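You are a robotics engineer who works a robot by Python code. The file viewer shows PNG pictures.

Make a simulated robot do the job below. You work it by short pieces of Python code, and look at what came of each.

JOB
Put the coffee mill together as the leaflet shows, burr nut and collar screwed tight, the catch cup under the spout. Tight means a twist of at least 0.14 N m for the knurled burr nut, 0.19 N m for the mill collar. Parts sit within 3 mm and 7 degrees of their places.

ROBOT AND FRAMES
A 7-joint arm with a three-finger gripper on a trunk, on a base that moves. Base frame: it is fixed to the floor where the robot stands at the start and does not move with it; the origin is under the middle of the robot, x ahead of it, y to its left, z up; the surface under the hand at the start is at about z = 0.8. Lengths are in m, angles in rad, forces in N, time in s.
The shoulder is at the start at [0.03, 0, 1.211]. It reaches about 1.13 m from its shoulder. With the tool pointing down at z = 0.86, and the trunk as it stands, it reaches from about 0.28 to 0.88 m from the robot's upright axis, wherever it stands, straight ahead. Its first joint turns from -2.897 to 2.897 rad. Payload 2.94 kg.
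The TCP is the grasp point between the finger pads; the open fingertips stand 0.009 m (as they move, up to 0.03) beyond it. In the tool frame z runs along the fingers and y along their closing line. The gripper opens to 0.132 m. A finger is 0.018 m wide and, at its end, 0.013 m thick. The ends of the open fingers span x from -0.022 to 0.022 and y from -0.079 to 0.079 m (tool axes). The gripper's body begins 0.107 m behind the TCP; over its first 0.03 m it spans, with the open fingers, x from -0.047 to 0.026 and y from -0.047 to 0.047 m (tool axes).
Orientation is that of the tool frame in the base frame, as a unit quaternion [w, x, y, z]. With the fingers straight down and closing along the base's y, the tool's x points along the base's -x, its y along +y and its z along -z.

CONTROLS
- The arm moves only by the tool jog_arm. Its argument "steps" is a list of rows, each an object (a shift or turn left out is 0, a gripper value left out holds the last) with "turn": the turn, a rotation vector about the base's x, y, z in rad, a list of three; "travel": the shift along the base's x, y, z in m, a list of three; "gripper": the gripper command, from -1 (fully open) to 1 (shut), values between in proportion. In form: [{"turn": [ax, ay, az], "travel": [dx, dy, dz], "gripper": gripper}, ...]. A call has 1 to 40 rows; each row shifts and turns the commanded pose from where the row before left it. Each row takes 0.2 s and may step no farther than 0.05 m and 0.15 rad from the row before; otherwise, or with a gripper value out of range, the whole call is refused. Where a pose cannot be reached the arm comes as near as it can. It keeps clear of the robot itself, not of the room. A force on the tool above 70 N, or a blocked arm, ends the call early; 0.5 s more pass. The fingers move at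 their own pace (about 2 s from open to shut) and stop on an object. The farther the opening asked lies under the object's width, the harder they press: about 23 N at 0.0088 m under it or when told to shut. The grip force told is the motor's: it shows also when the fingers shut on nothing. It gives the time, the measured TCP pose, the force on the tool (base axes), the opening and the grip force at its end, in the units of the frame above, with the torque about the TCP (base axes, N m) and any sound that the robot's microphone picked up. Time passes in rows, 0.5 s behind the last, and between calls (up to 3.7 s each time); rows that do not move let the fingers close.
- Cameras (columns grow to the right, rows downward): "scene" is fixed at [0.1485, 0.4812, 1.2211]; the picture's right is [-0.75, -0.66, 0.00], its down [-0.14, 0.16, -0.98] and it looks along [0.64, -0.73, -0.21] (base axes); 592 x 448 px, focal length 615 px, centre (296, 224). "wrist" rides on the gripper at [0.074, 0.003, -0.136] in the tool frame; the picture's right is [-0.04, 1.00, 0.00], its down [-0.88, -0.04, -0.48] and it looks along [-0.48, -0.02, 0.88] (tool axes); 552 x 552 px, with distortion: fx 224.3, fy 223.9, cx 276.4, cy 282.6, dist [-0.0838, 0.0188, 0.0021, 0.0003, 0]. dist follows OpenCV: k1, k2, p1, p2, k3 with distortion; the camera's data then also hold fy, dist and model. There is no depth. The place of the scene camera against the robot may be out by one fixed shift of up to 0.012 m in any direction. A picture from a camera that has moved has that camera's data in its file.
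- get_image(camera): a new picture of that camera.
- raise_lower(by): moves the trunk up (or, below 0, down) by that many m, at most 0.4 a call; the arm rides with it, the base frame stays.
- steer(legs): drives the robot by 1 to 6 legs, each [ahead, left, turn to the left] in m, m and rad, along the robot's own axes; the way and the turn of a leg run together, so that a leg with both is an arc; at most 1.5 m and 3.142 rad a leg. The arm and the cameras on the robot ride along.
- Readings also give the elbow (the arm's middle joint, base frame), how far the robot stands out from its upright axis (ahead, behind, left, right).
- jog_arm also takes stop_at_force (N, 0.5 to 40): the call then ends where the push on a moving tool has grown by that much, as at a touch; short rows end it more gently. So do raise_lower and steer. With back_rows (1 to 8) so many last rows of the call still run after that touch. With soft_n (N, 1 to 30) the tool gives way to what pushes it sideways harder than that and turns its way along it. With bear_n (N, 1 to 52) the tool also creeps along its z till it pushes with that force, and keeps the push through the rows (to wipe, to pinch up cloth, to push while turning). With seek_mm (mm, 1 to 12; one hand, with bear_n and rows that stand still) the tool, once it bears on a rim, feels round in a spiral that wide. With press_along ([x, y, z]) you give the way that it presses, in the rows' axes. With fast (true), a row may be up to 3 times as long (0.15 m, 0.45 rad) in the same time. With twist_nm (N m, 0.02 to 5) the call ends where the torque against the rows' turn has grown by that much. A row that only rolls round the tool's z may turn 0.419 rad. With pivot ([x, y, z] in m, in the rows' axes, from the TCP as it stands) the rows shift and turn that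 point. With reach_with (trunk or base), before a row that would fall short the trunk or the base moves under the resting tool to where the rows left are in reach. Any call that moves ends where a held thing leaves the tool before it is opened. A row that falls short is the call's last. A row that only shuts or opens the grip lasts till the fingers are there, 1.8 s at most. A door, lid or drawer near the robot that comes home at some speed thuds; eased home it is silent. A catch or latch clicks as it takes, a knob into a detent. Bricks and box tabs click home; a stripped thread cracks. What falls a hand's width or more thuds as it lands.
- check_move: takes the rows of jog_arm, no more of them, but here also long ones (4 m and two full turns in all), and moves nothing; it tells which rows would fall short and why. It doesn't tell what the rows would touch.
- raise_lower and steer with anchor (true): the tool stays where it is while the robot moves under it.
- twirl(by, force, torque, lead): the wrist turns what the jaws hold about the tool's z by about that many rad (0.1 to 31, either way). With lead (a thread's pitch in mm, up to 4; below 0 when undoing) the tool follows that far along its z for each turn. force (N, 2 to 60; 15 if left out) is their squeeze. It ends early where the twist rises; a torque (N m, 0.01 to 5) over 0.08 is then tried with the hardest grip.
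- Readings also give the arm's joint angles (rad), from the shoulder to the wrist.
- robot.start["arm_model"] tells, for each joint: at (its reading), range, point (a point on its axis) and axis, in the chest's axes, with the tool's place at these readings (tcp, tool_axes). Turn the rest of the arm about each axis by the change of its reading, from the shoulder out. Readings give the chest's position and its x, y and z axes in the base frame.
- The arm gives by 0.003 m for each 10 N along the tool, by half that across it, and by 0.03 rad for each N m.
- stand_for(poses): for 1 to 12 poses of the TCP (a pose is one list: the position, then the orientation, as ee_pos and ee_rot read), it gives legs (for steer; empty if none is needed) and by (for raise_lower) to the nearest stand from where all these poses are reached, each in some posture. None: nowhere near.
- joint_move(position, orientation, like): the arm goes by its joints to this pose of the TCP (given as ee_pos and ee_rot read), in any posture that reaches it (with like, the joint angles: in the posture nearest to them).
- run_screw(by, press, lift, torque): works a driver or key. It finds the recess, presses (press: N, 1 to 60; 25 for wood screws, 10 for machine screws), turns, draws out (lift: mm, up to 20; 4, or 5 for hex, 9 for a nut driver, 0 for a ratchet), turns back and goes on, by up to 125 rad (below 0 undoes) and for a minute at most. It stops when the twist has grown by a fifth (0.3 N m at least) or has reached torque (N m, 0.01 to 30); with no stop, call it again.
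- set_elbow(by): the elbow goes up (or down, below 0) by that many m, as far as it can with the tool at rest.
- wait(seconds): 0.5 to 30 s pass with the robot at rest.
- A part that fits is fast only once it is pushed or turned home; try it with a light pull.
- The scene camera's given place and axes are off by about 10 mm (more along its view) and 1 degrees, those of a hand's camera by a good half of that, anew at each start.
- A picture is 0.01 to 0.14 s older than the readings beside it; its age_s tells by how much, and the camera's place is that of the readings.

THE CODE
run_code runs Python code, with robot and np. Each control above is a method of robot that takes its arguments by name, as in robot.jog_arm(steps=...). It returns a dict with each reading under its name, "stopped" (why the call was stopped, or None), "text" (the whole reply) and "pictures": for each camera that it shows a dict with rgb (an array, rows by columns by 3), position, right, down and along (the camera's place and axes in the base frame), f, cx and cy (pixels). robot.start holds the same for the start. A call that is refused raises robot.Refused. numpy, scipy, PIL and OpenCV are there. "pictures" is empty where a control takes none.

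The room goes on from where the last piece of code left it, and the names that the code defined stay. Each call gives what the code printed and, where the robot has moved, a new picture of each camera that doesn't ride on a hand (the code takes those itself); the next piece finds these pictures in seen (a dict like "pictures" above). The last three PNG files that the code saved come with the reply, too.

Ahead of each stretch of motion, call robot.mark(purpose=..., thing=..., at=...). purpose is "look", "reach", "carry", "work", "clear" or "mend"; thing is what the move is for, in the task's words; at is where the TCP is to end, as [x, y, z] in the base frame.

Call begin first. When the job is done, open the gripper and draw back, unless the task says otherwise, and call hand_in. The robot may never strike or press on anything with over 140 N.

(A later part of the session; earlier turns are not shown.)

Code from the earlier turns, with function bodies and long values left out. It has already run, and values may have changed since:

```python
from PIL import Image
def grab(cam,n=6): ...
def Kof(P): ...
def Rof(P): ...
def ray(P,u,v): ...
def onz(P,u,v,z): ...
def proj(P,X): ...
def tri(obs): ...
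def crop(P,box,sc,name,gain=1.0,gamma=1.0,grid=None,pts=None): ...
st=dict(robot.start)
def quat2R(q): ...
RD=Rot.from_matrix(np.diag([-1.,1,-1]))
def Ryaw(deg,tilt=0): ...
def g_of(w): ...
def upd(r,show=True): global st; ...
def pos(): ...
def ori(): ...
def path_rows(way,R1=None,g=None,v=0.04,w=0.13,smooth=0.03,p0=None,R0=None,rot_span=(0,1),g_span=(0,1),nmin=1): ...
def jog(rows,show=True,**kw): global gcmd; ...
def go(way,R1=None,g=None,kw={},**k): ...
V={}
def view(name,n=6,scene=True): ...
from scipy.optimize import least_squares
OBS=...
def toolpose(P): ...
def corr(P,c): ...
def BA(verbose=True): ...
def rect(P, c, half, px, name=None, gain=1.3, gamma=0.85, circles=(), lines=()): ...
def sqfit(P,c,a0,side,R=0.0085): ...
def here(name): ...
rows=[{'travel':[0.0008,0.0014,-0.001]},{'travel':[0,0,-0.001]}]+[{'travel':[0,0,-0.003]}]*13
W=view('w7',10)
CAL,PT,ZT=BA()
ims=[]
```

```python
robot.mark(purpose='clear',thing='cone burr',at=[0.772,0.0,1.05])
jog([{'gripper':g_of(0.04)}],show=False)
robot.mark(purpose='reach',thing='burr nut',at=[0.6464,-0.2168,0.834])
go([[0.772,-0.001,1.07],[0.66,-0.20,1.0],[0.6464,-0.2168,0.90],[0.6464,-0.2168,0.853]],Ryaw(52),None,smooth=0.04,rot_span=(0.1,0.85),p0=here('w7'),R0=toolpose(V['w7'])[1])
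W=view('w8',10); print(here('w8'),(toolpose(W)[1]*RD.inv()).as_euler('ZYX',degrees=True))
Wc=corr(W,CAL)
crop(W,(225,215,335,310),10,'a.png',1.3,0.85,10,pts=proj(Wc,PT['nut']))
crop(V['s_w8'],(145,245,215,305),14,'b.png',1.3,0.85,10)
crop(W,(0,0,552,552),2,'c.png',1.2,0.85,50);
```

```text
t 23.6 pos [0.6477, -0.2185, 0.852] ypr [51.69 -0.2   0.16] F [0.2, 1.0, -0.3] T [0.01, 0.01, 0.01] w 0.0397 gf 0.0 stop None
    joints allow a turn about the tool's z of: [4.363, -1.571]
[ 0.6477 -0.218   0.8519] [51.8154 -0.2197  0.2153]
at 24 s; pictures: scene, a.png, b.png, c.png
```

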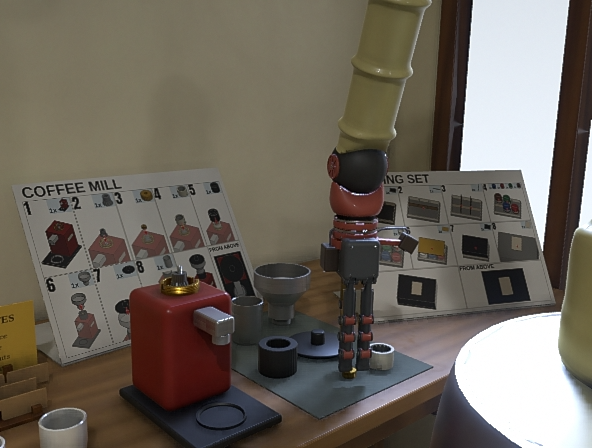

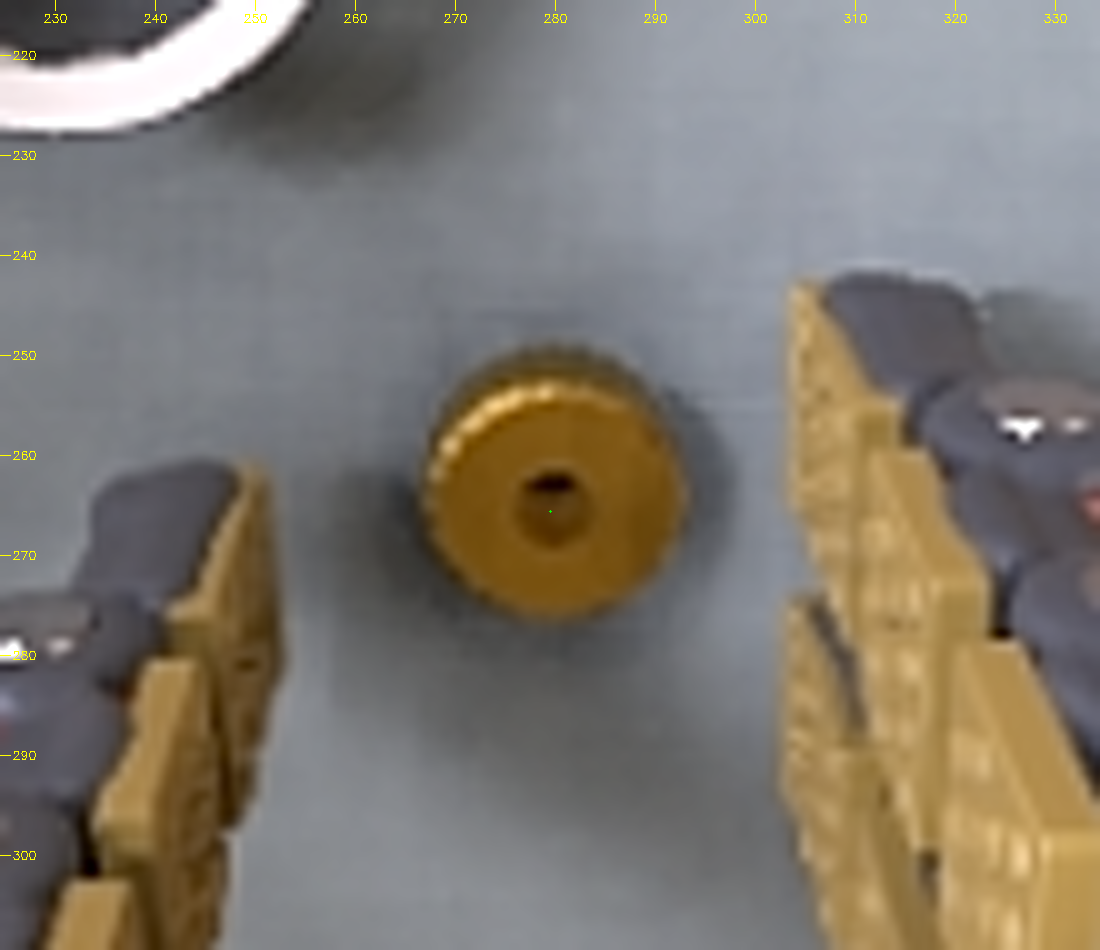

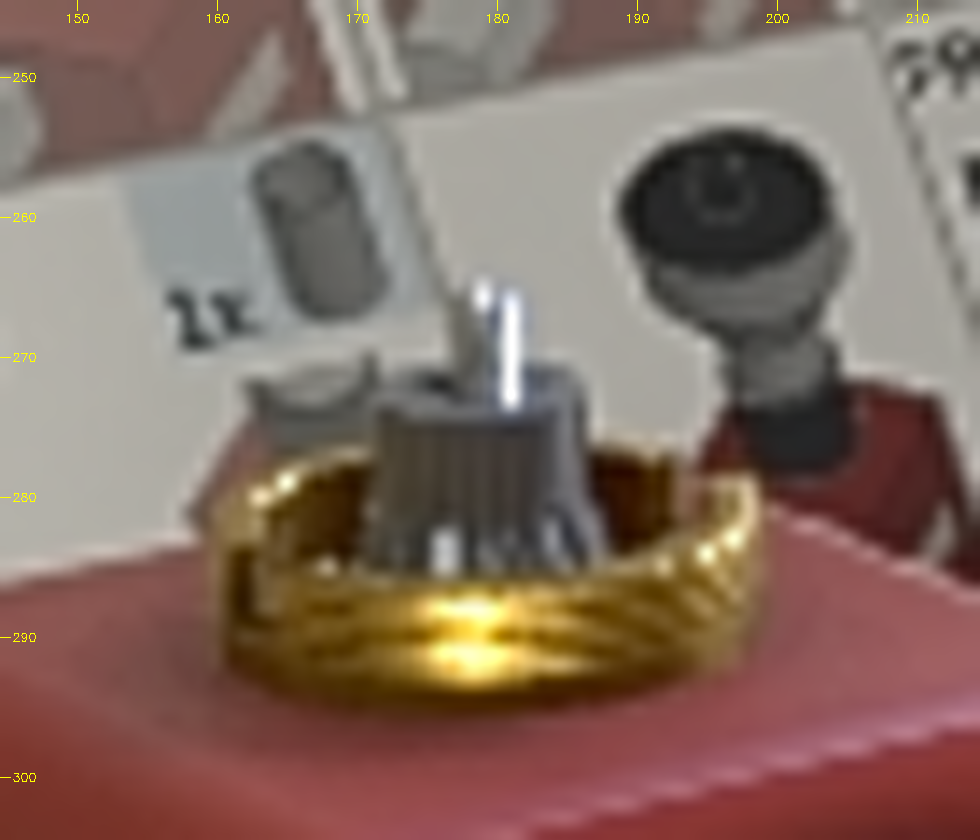

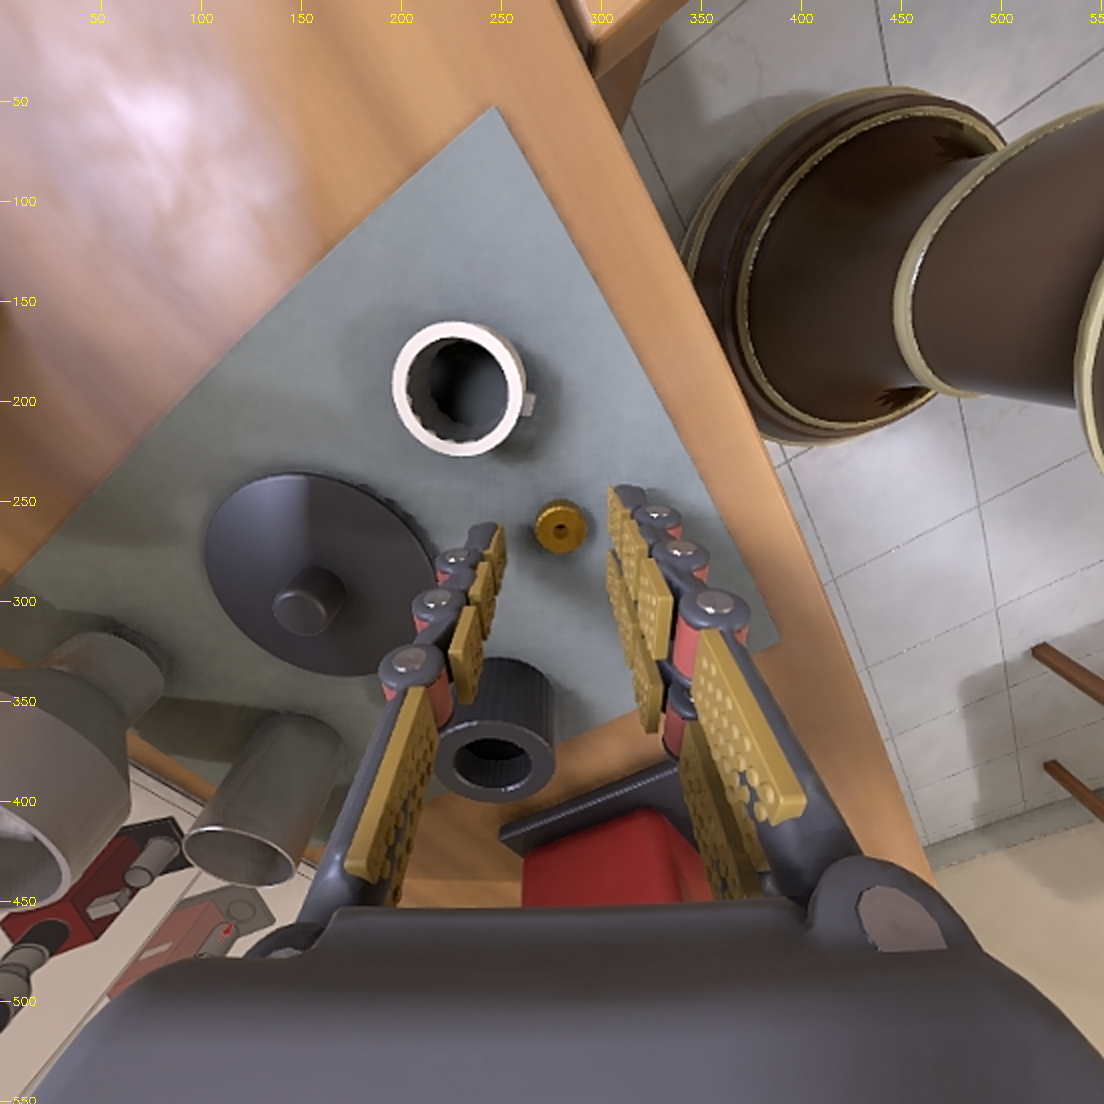

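```python
rows=path_rows([[0.6464,-0.2168,0.8332]],None,None,v=0.01,p0=here('w8'))
jog(rows+[{'gripper':g_of(0.008)}])
W=view('w9',10); p,R=toolpose(W); print(p)
Wc=corr(W,CAL)
crop(W,(240,235,320,305),14,'a.png',1.3,0.85,10,pts=proj(Wc,[p+R.apply([0,0.0004,p[2]-0.812])]))
assert 0.017<st['gripper_width']<0.024
robot.mark(purpose='carry',thing='burr nut',at=[0.772,0.0,1.025])
go([[0.647,-0.215,0.95],[0.70,-0.12,1.07],[0.772,-0.0005,1.075],[0.772,-0.0005,1.05]],Ryaw(142),None,smooth=0.06,rot_span=(0.1,0.92),p0=p,R0=R)
W=view('w10',10); print(here('w10'),(toolpose(W)[1]*RD.inv()).as_euler('ZYX',degrees=True))
crop(W,(225,205,335,310),10,'b.png',1.3,0.85,10,pts=proj(corr(W,CAL),[PT['stud']]))
crop(V['s_w10'],(145,225,215,305),14,'c.png',1.3,0.85,10)
```

```text
t 26.2 pos [0.6464, -0.2145, 0.8341] ypr [51.59 -0.1   0.46] F [-0.8, -1.8, 1.9] T [-0.03, 0.0, -0.01] w 0.0212 gf 22.8 stop None
    joints allow a turn about the tool's z of: [4.363, -1.571]
[ 0.6458 -0.2151  0.8343]
t 30.7 pos [0.7708, 0.0003, 1.0509] ypr [142.08   0.21  -0.44] F [0.1, 0.2, -0.9] T [0.03, -0.06, 0.03] w 0.0212 gf 23.2 stop None
    joints allow a turn about the tool's z of: [5.411, -0.524]
[0.7714 0.001  1.0501] [142.0967   0.2148  -0.4138]
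at 31 s; pictures: scene, a.png, b.png, c.png
```

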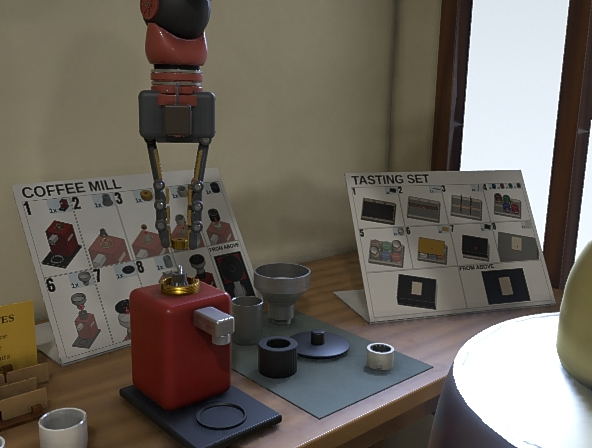

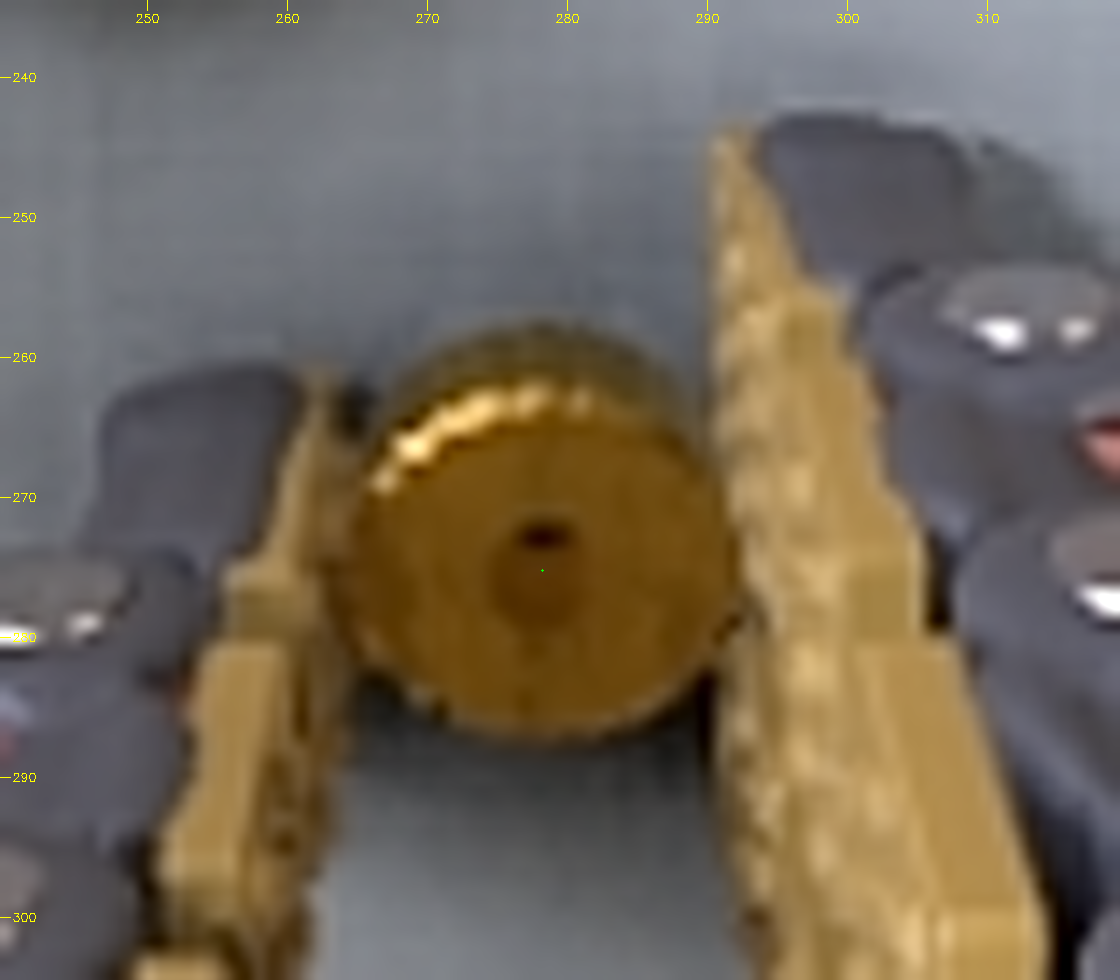

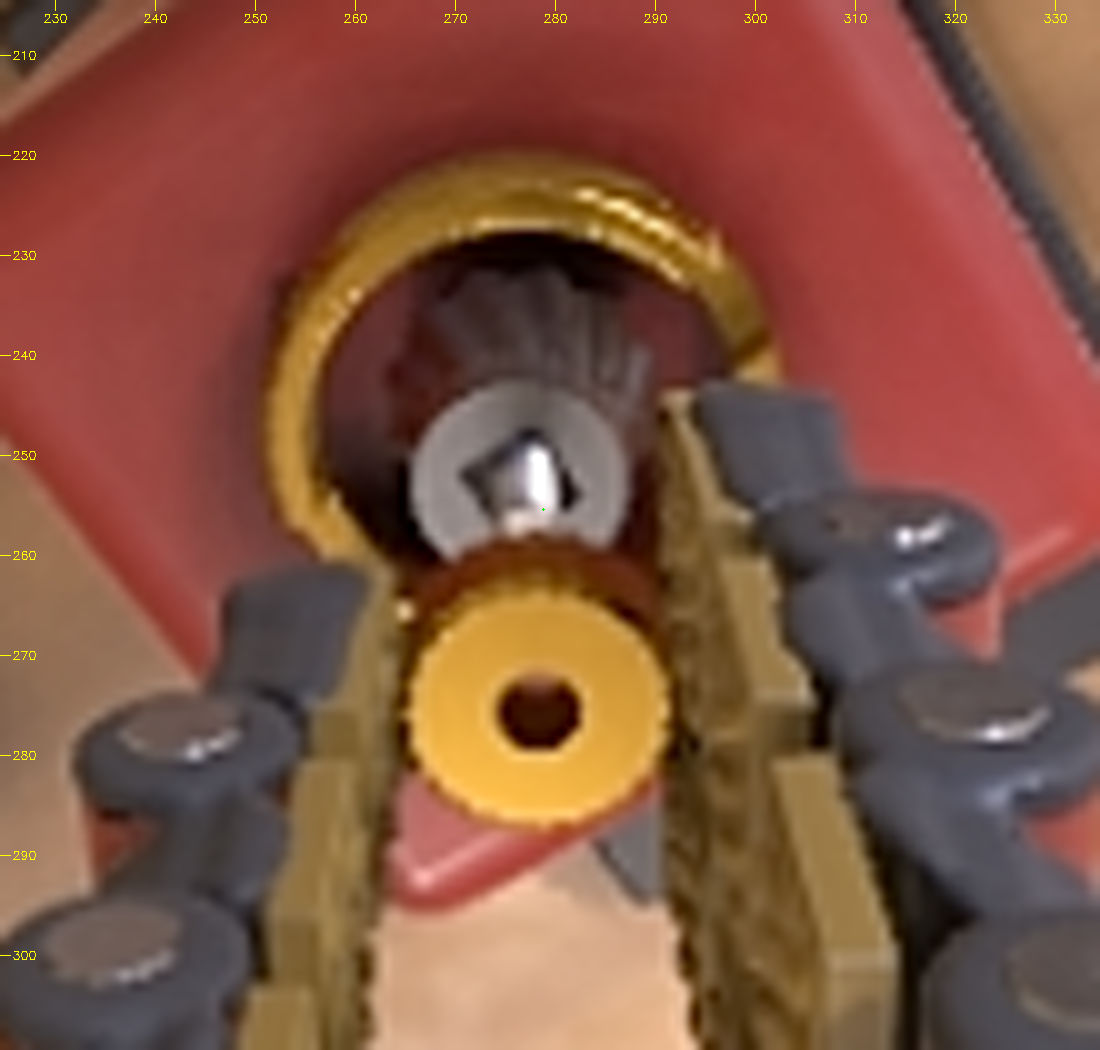

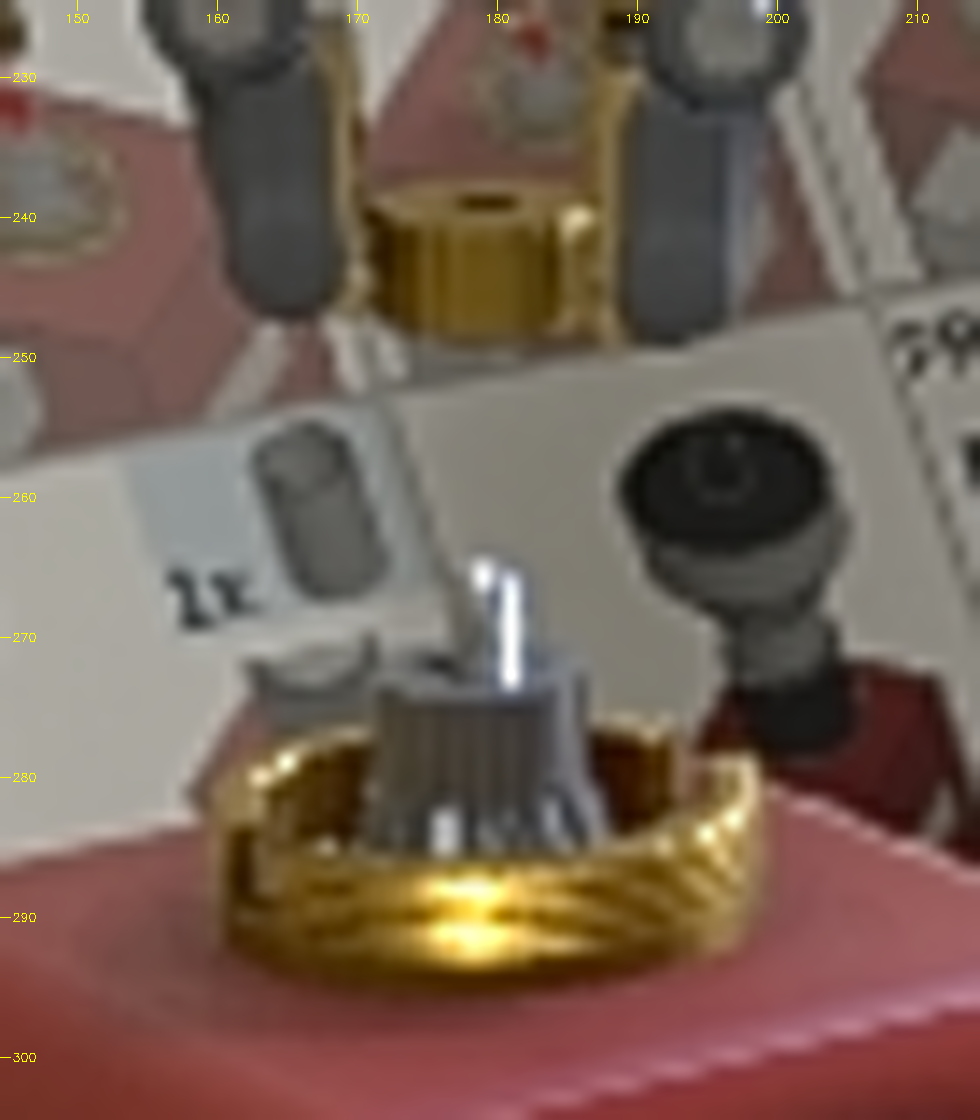

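```python
def circfit(P,c,r,angs=None,win=0.002,sign=0,fixr=False,it=2,ch=None):
    # edge fit of a level circle in the plane z=c[2]
    from scipy.ndimage import map_coordinates,gaussian_filter1d
    c=np.array(c,float); angs=np.arange(0,360,5) if angs is None else np.array(angs)
    for _ in range(it):
        E=[];Wt=[]
        for a in np.radians(angs):
            d=np.array([np.cos(a),np.sin(a),0]); s=np.linspace(r-win,r+win,81); uv=proj(P,c+s[:,None]*d)
            prof=np.stack([map_coordinates(P['f32'][...,k],[uv[:,1],uv[:,0]],order=1) for k in range(3)],1)
            g=gaussian_filter1d(prof,5,axis=0,order=1,mode='nearest')
            m=np.linalg.norm(g,axis=1) if sign==0 else sign*(g.sum(1) if ch is None else g@np.array(ch))
            i=np.argmax(m)
            if 3<i<77: E.append(c+s[i]*d); Wt.append(m[i])
        E=np.array(E)
        f=lambda p:(np.hypot(E[:,0]*1e3-p[0],E[:,1]*1e3-p[1])-(r*1e3 if fixr else p[2]))
        s=least_squares(f,[c[0]*1e3,c[1]*1e3,r*1e3],loss='cauchy',f_scale=0.2)
        c[:2]=s.x[:2]*1e-3; r=r if fixr else s.x[2]*1e-3
    return c,r,float(np.median(np.abs(s.fun))),len(E)
W=V['w10'];Wc=corr(W,CAL);p,R=toolpose(W)
nutc=circfit(Wc,p+R.apply([0,0.0004,0.0223]),0.003,win=0.0015,sign=1); print('nut hole',nutc,R.inv().apply(nutc[0]-p))
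nuto=circfit(Wc,nutc[0],0.0108,win=0.0015,sign=-1,ch=[1,0,-1]); print('nut rim',nuto)
cn=circfit(Wc,onz(Wc,276.4,252.5,0.9815),0.01,angs=np.arange(-38-135,-38+135,5),win=0.0015,sign=-1); print('cone',cn,R.inv().apply(cn[0]-p))
print('offset',cn[0]-nutc[0])
OBS['conetop']['w10']=tuple(proj(Wc,cn[0])[0])
W8c=corr(V['w8'],CAL)
n8=circfit(W8c,PT['nut'],0.003,win=0.0015,sign=1);print(n8); OBS['nut']['w8']=(279.8,265.4)
r8=circfit(W8c,PT['ring'],0.0215,win=0.003,sign=-1);print(r8); OBS['ring']['w8']=tuple(proj(W8c,r8[0])[0])
for v in ('w2','w3','w5'):
    C=corr(V[v],CAL); rr=circfit(C,PT['ring'],0.0215,win=0.003,sign=-1); print(v,rr); OBS['ring'][v]=tuple(proj(C,rr[0])[0])
crop(V['w8'],(90,40,400,350),4,'a.png',1.2,0.85,10)
crop(V['w10'],(0,0,552,552),2,'b.png',1.2,0.85,50)
CAL2,PT2,ZT2=BA()
```

```text
nut hole (array([0.7708, 0.001 , 1.0278]), np.float64(0.003195322446742945), 0.10160484756882715, 72) [-0.0005  0.0005  0.0223]
nut rim (array([0.771 , 0.0009, 1.0278]), np.float64(0.009913164419449541), 0.1413689377729206, 72)
cone (array([0.7723, 0.002 , 0.9815]), np.float64(0.010202136496660536), 0.12582695777187602, 54) [-0.0001 -0.0008  0.0686]
offset [ 0.0015  0.0009 -0.0463]
(array([ 0.6462, -0.2166,  0.812 ]), np.float64(0.00333314960222719), 0.14131060231193304, 72)
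(array([ 0.6351, -0.2824,  0.8288]), np.float64(0.020920697999609182), 0.06804971459192011, 72)
w2 (array([ 0.6366, -0.283 ,  0.8288]), np.float64(0.021093219618595293), 0.1469523063977718, 72)
w3 (array([ 0.6348, -0.2834,  0.8288]), np.float64(0.021110468999317317), 0.08063175168858194, 72)
w5 (array([ 0.6353, -0.2826,  0.8288]), np.float64(0.020997319266745595), 0.1445164572137383, 72)
cam [ 0.0026 -0.002   0.0067 -0.0033 -0.0042 -0.0063 -0.0045  0.0065 -0.0048 -0.019   0.0143  0.0016] cost 24.92924745773619 {'z132': np.float64(0.008746824954278887), 'z50': np.float64(0.030242587603328368)}
  res ('matFR', 'w0') [-1.8742 -0.3904]
  res ('w2', (0.009, -0.025)) [ 1.3867 -0.0021]
  res ('w1', (0.022, 0.066)) [ 0.3547 -1.5186]
  res ('w1', (-0.009, -0.066)) [0.13   1.3623]
  res ('s_w2', (0.009, -0.025)) [-0.7541 -1.2337]
cone [ 0.6499 -0.1432  0.8252]
nut [ 0.6462 -0.2165  0.8116]
ring [ 0.6351 -0.2825  0.829 ]
collar [ 0.7374 -0.1569  0.8449]
knob [ 0.7478 -0.2658  0.8294]
cup [ 0.8564 -0.2071  0.8705]
hop [ 0.8684 -0.3079  0.9009]
matFR [ 0.5711 -0.3381  0.799 ]
matFL [ 0.6008 -0.0904  0.7996]
cupring [0.6776 0.0116 0.8157]
spoutFL [0.671  0.0232 0.9469]
spoutFR [0.6685 0.0005 0.9468]
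stud [ 0.772  -0.0003  0.9915]
conetop [0.7724 0.0006 0.9816]
at 31 s; pictures: a.png, b.png
```

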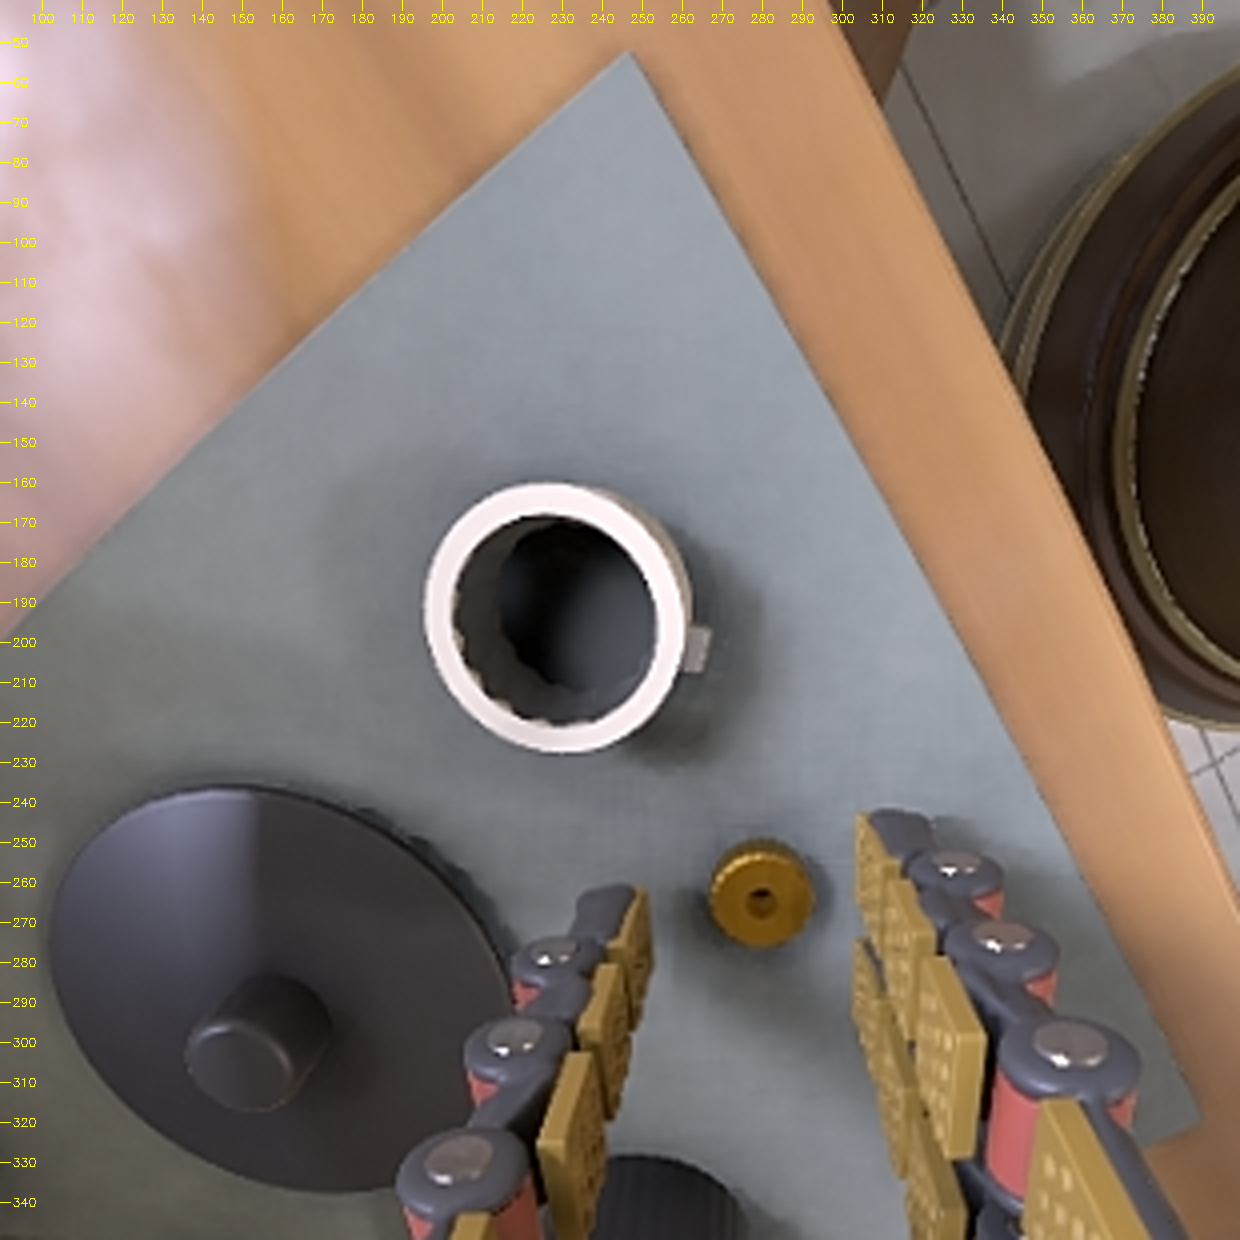

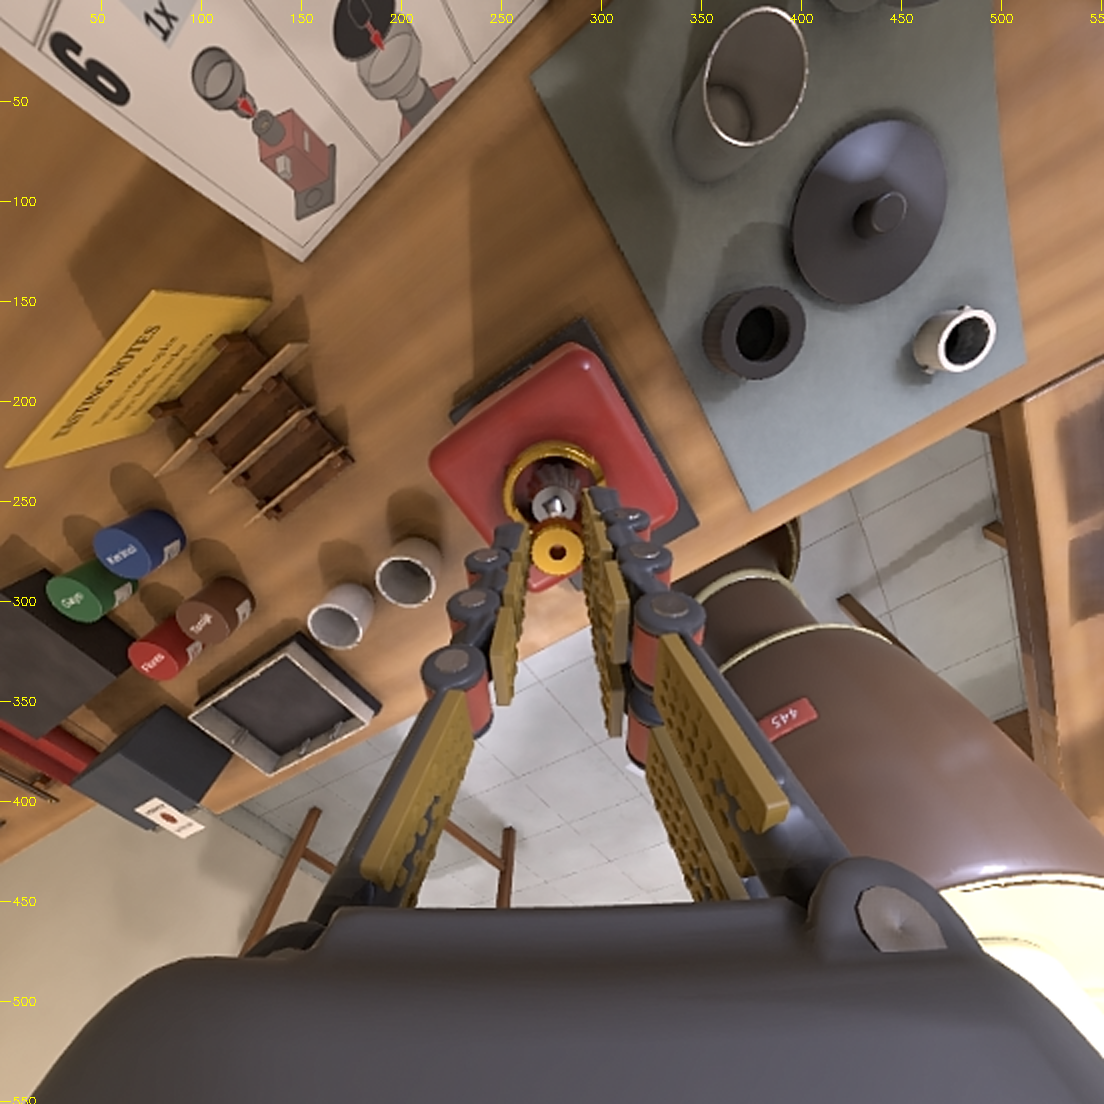

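```python
CAL,PT=CAL2,PT2
p,R=toolpose(V['w10'])
go([[p[0]+0.0014,p[1]+0.0010,1.0285]],Ryaw(142),None,p0=p,R0=R,v=0.008)
W=view('w11',10); p,R=toolpose(W); print(p,(R*RD.inv()).as_euler('ZYX',degrees=True))
Wc=corr(W,CAL)
nutc=circfit(Wc,p+R.apply([0,0.0004,0.0223]),0.003,win=0.0015,sign=1); print('nut hole',nutc,R.inv().apply(nutc[0]-p))
cn=circfit(Wc,[0.7724,0.001,0.9815],0.01,angs=np.arange(-38-75,-38+75,4),win=0.002,sign=-1,fixr=True); print('cone',cn,cn[0]-nutc[0])
crop(W,(235,220,325,300),12,'a.png',1.3,0.85,10)
crop(V['s_w11'],(155,240,205,295),20,'b.png',1.3,0.85,5)
```

```text
t 31.9 pos [0.7727, -0.0002, 1.027] ypr [141.93  -0.1    0.4 ] F [-0.7, 0.1, 0.0] T [0.02, 0.0, -0.01] w 0.0212 gf 22.5 stop None
    joints allow a turn about the tool's z of: [5.411, -0.524]
[0.7728 0.0001 1.0272] [142.0402  -0.0542   0.3619]
nut hole (array([ 0.7719, -0.0002,  1.0049]), np.float64(0.003163745615233461), 0.1128881105526085, 72) [-0.0005  0.0006  0.0223]
cone (array([0.7724, 0.0006, 0.9815]), 0.01, 0.35018874751259865, 32) [ 0.0005  0.0008 -0.0234]
at 32 s; pictures: scene, a.png, b.png
```

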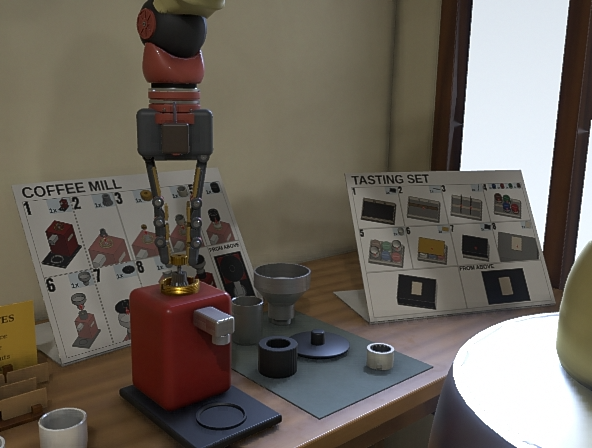

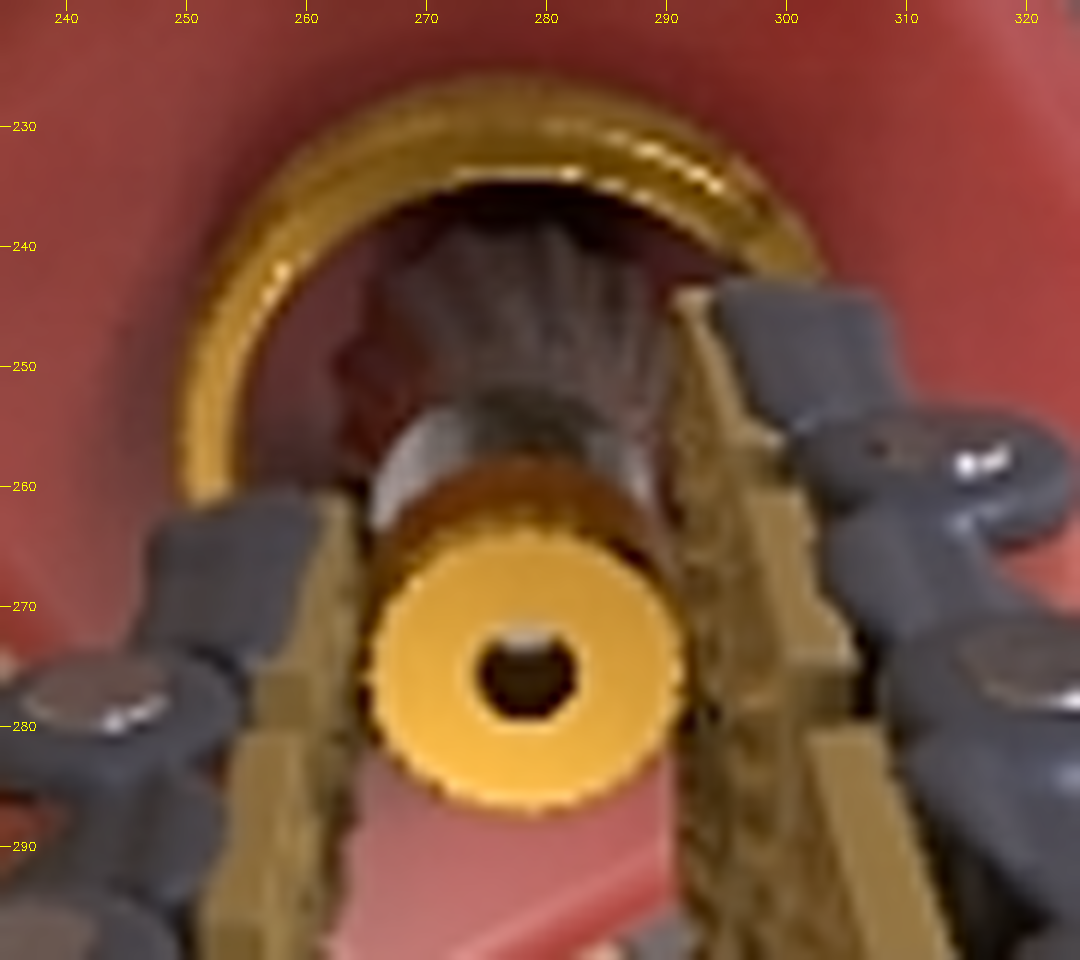

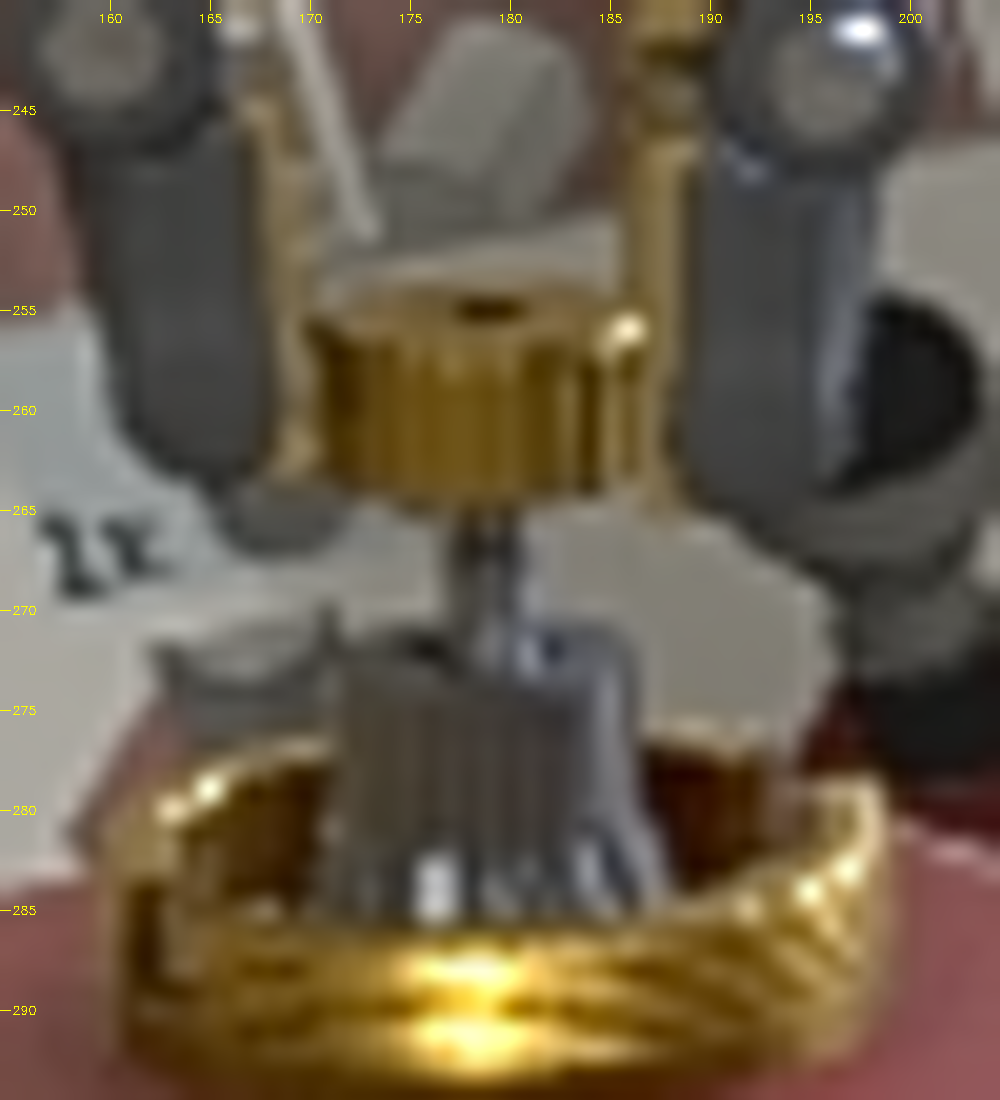

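```python
jog([{'travel':[0.0004,0.0006,-0.0005]}]+[{'travel':[0,0,-0.0015]}]*8,stop_at_force=3)
W=view('w12',10); p,R=toolpose(W); print(p,(R*RD.inv()).as_euler('ZYX',degrees=True))
crop(W,(235,220,325,300),12,'a.png',1.3,0.85,10)
crop(V['s_w12'],(155,240,205,295),20,'b.png',1.3,0.85,5)
```

```text
t 34.0 pos [0.7719, 0.0001, 1.0188] ypr [142.08  -0.21   0.44] F [-1.1, -1.1, -0.5] T [0.01, 0.01, 0.01] w 0.0212 gf 23.4 stop stopped in row 8: the force on the tool changed by as much as was asked; the commanded pose now lies on the row's line, as far along as the tool got
    joints allow a turn about the tool's z of: [5.411, -0.524] | stopped in row 8: the force on the tool changed by as much as was asked; the commanded pose now lies on the row's line, as far along as the tool got
[ 0.7729 -0.0001  1.019 ] [142.0955  -0.1646   0.3852]
at 34 s; pictures: scene, a.png, b.png
```

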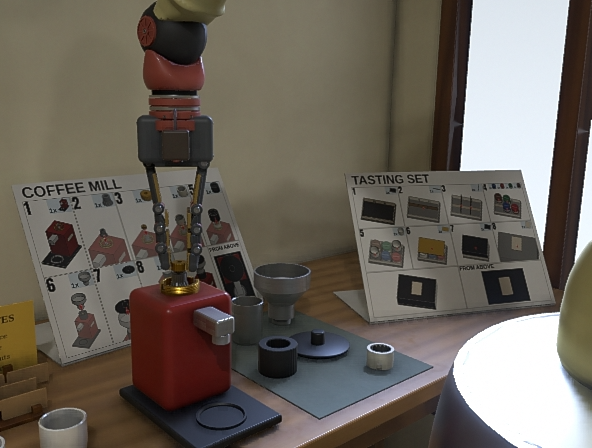

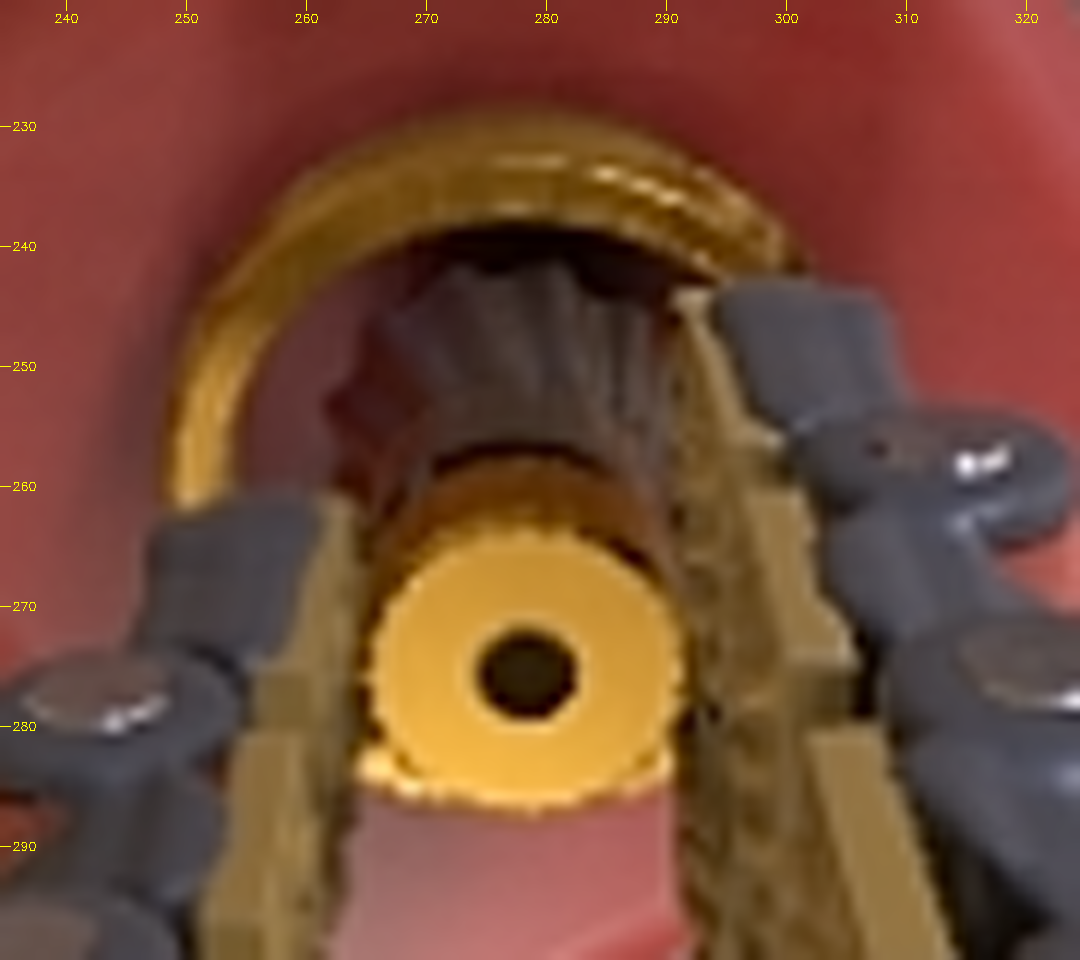

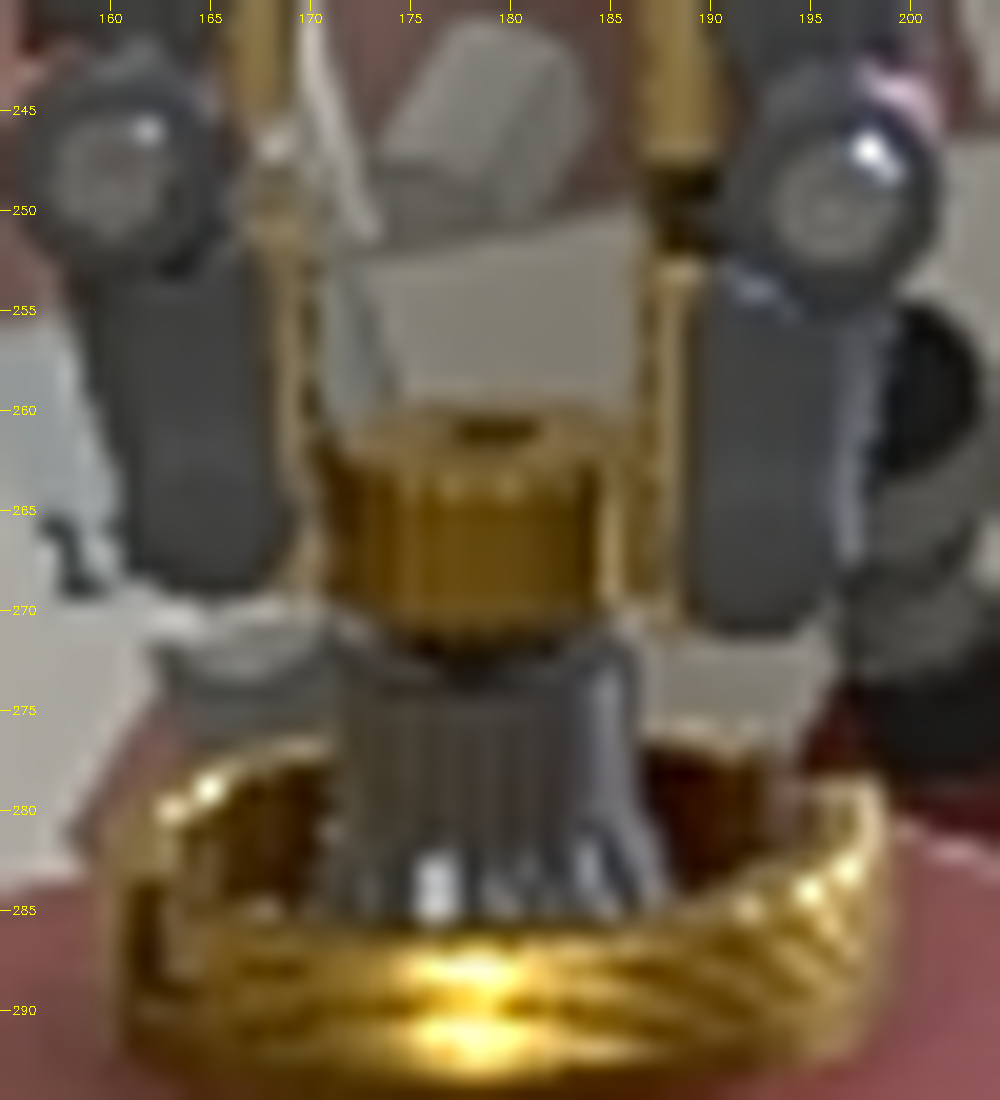

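```python
robot.mark(purpose='work',thing='burr nut',at=[0.7725,0.0,1.016])
r=jog([{'turn':[0,0,-0.4]}]*13,bear_n=3,twist_nm=0.1)
W=view('w13',10); p,R=toolpose(W); print(p,(R*RD.inv()).as_euler('ZYX',degrees=True))
crop(W,(235,220,325,300),12,'a.png',1.3,0.85,10)
crop(V['s_w13'],(155,240,205,295),20,'b.png',1.3,0.85,5)
```

```text
t 37.7 pos [0.772, 0.0006, 1.0189] ypr [-155.99   -0.61    0.1 ] F [-3.0, 1.2, 2.4] T [0.11, 0.12, 0.02] w 0.0212 gf 22.9 stop None
    joints allow a turn about the tool's z of: [0.175, -5.585]
[0.7723 0.0008 1.0194] [-156.0232   -0.6094    0.0835]
at 38 s; pictures: scene, a.png, b.png
```

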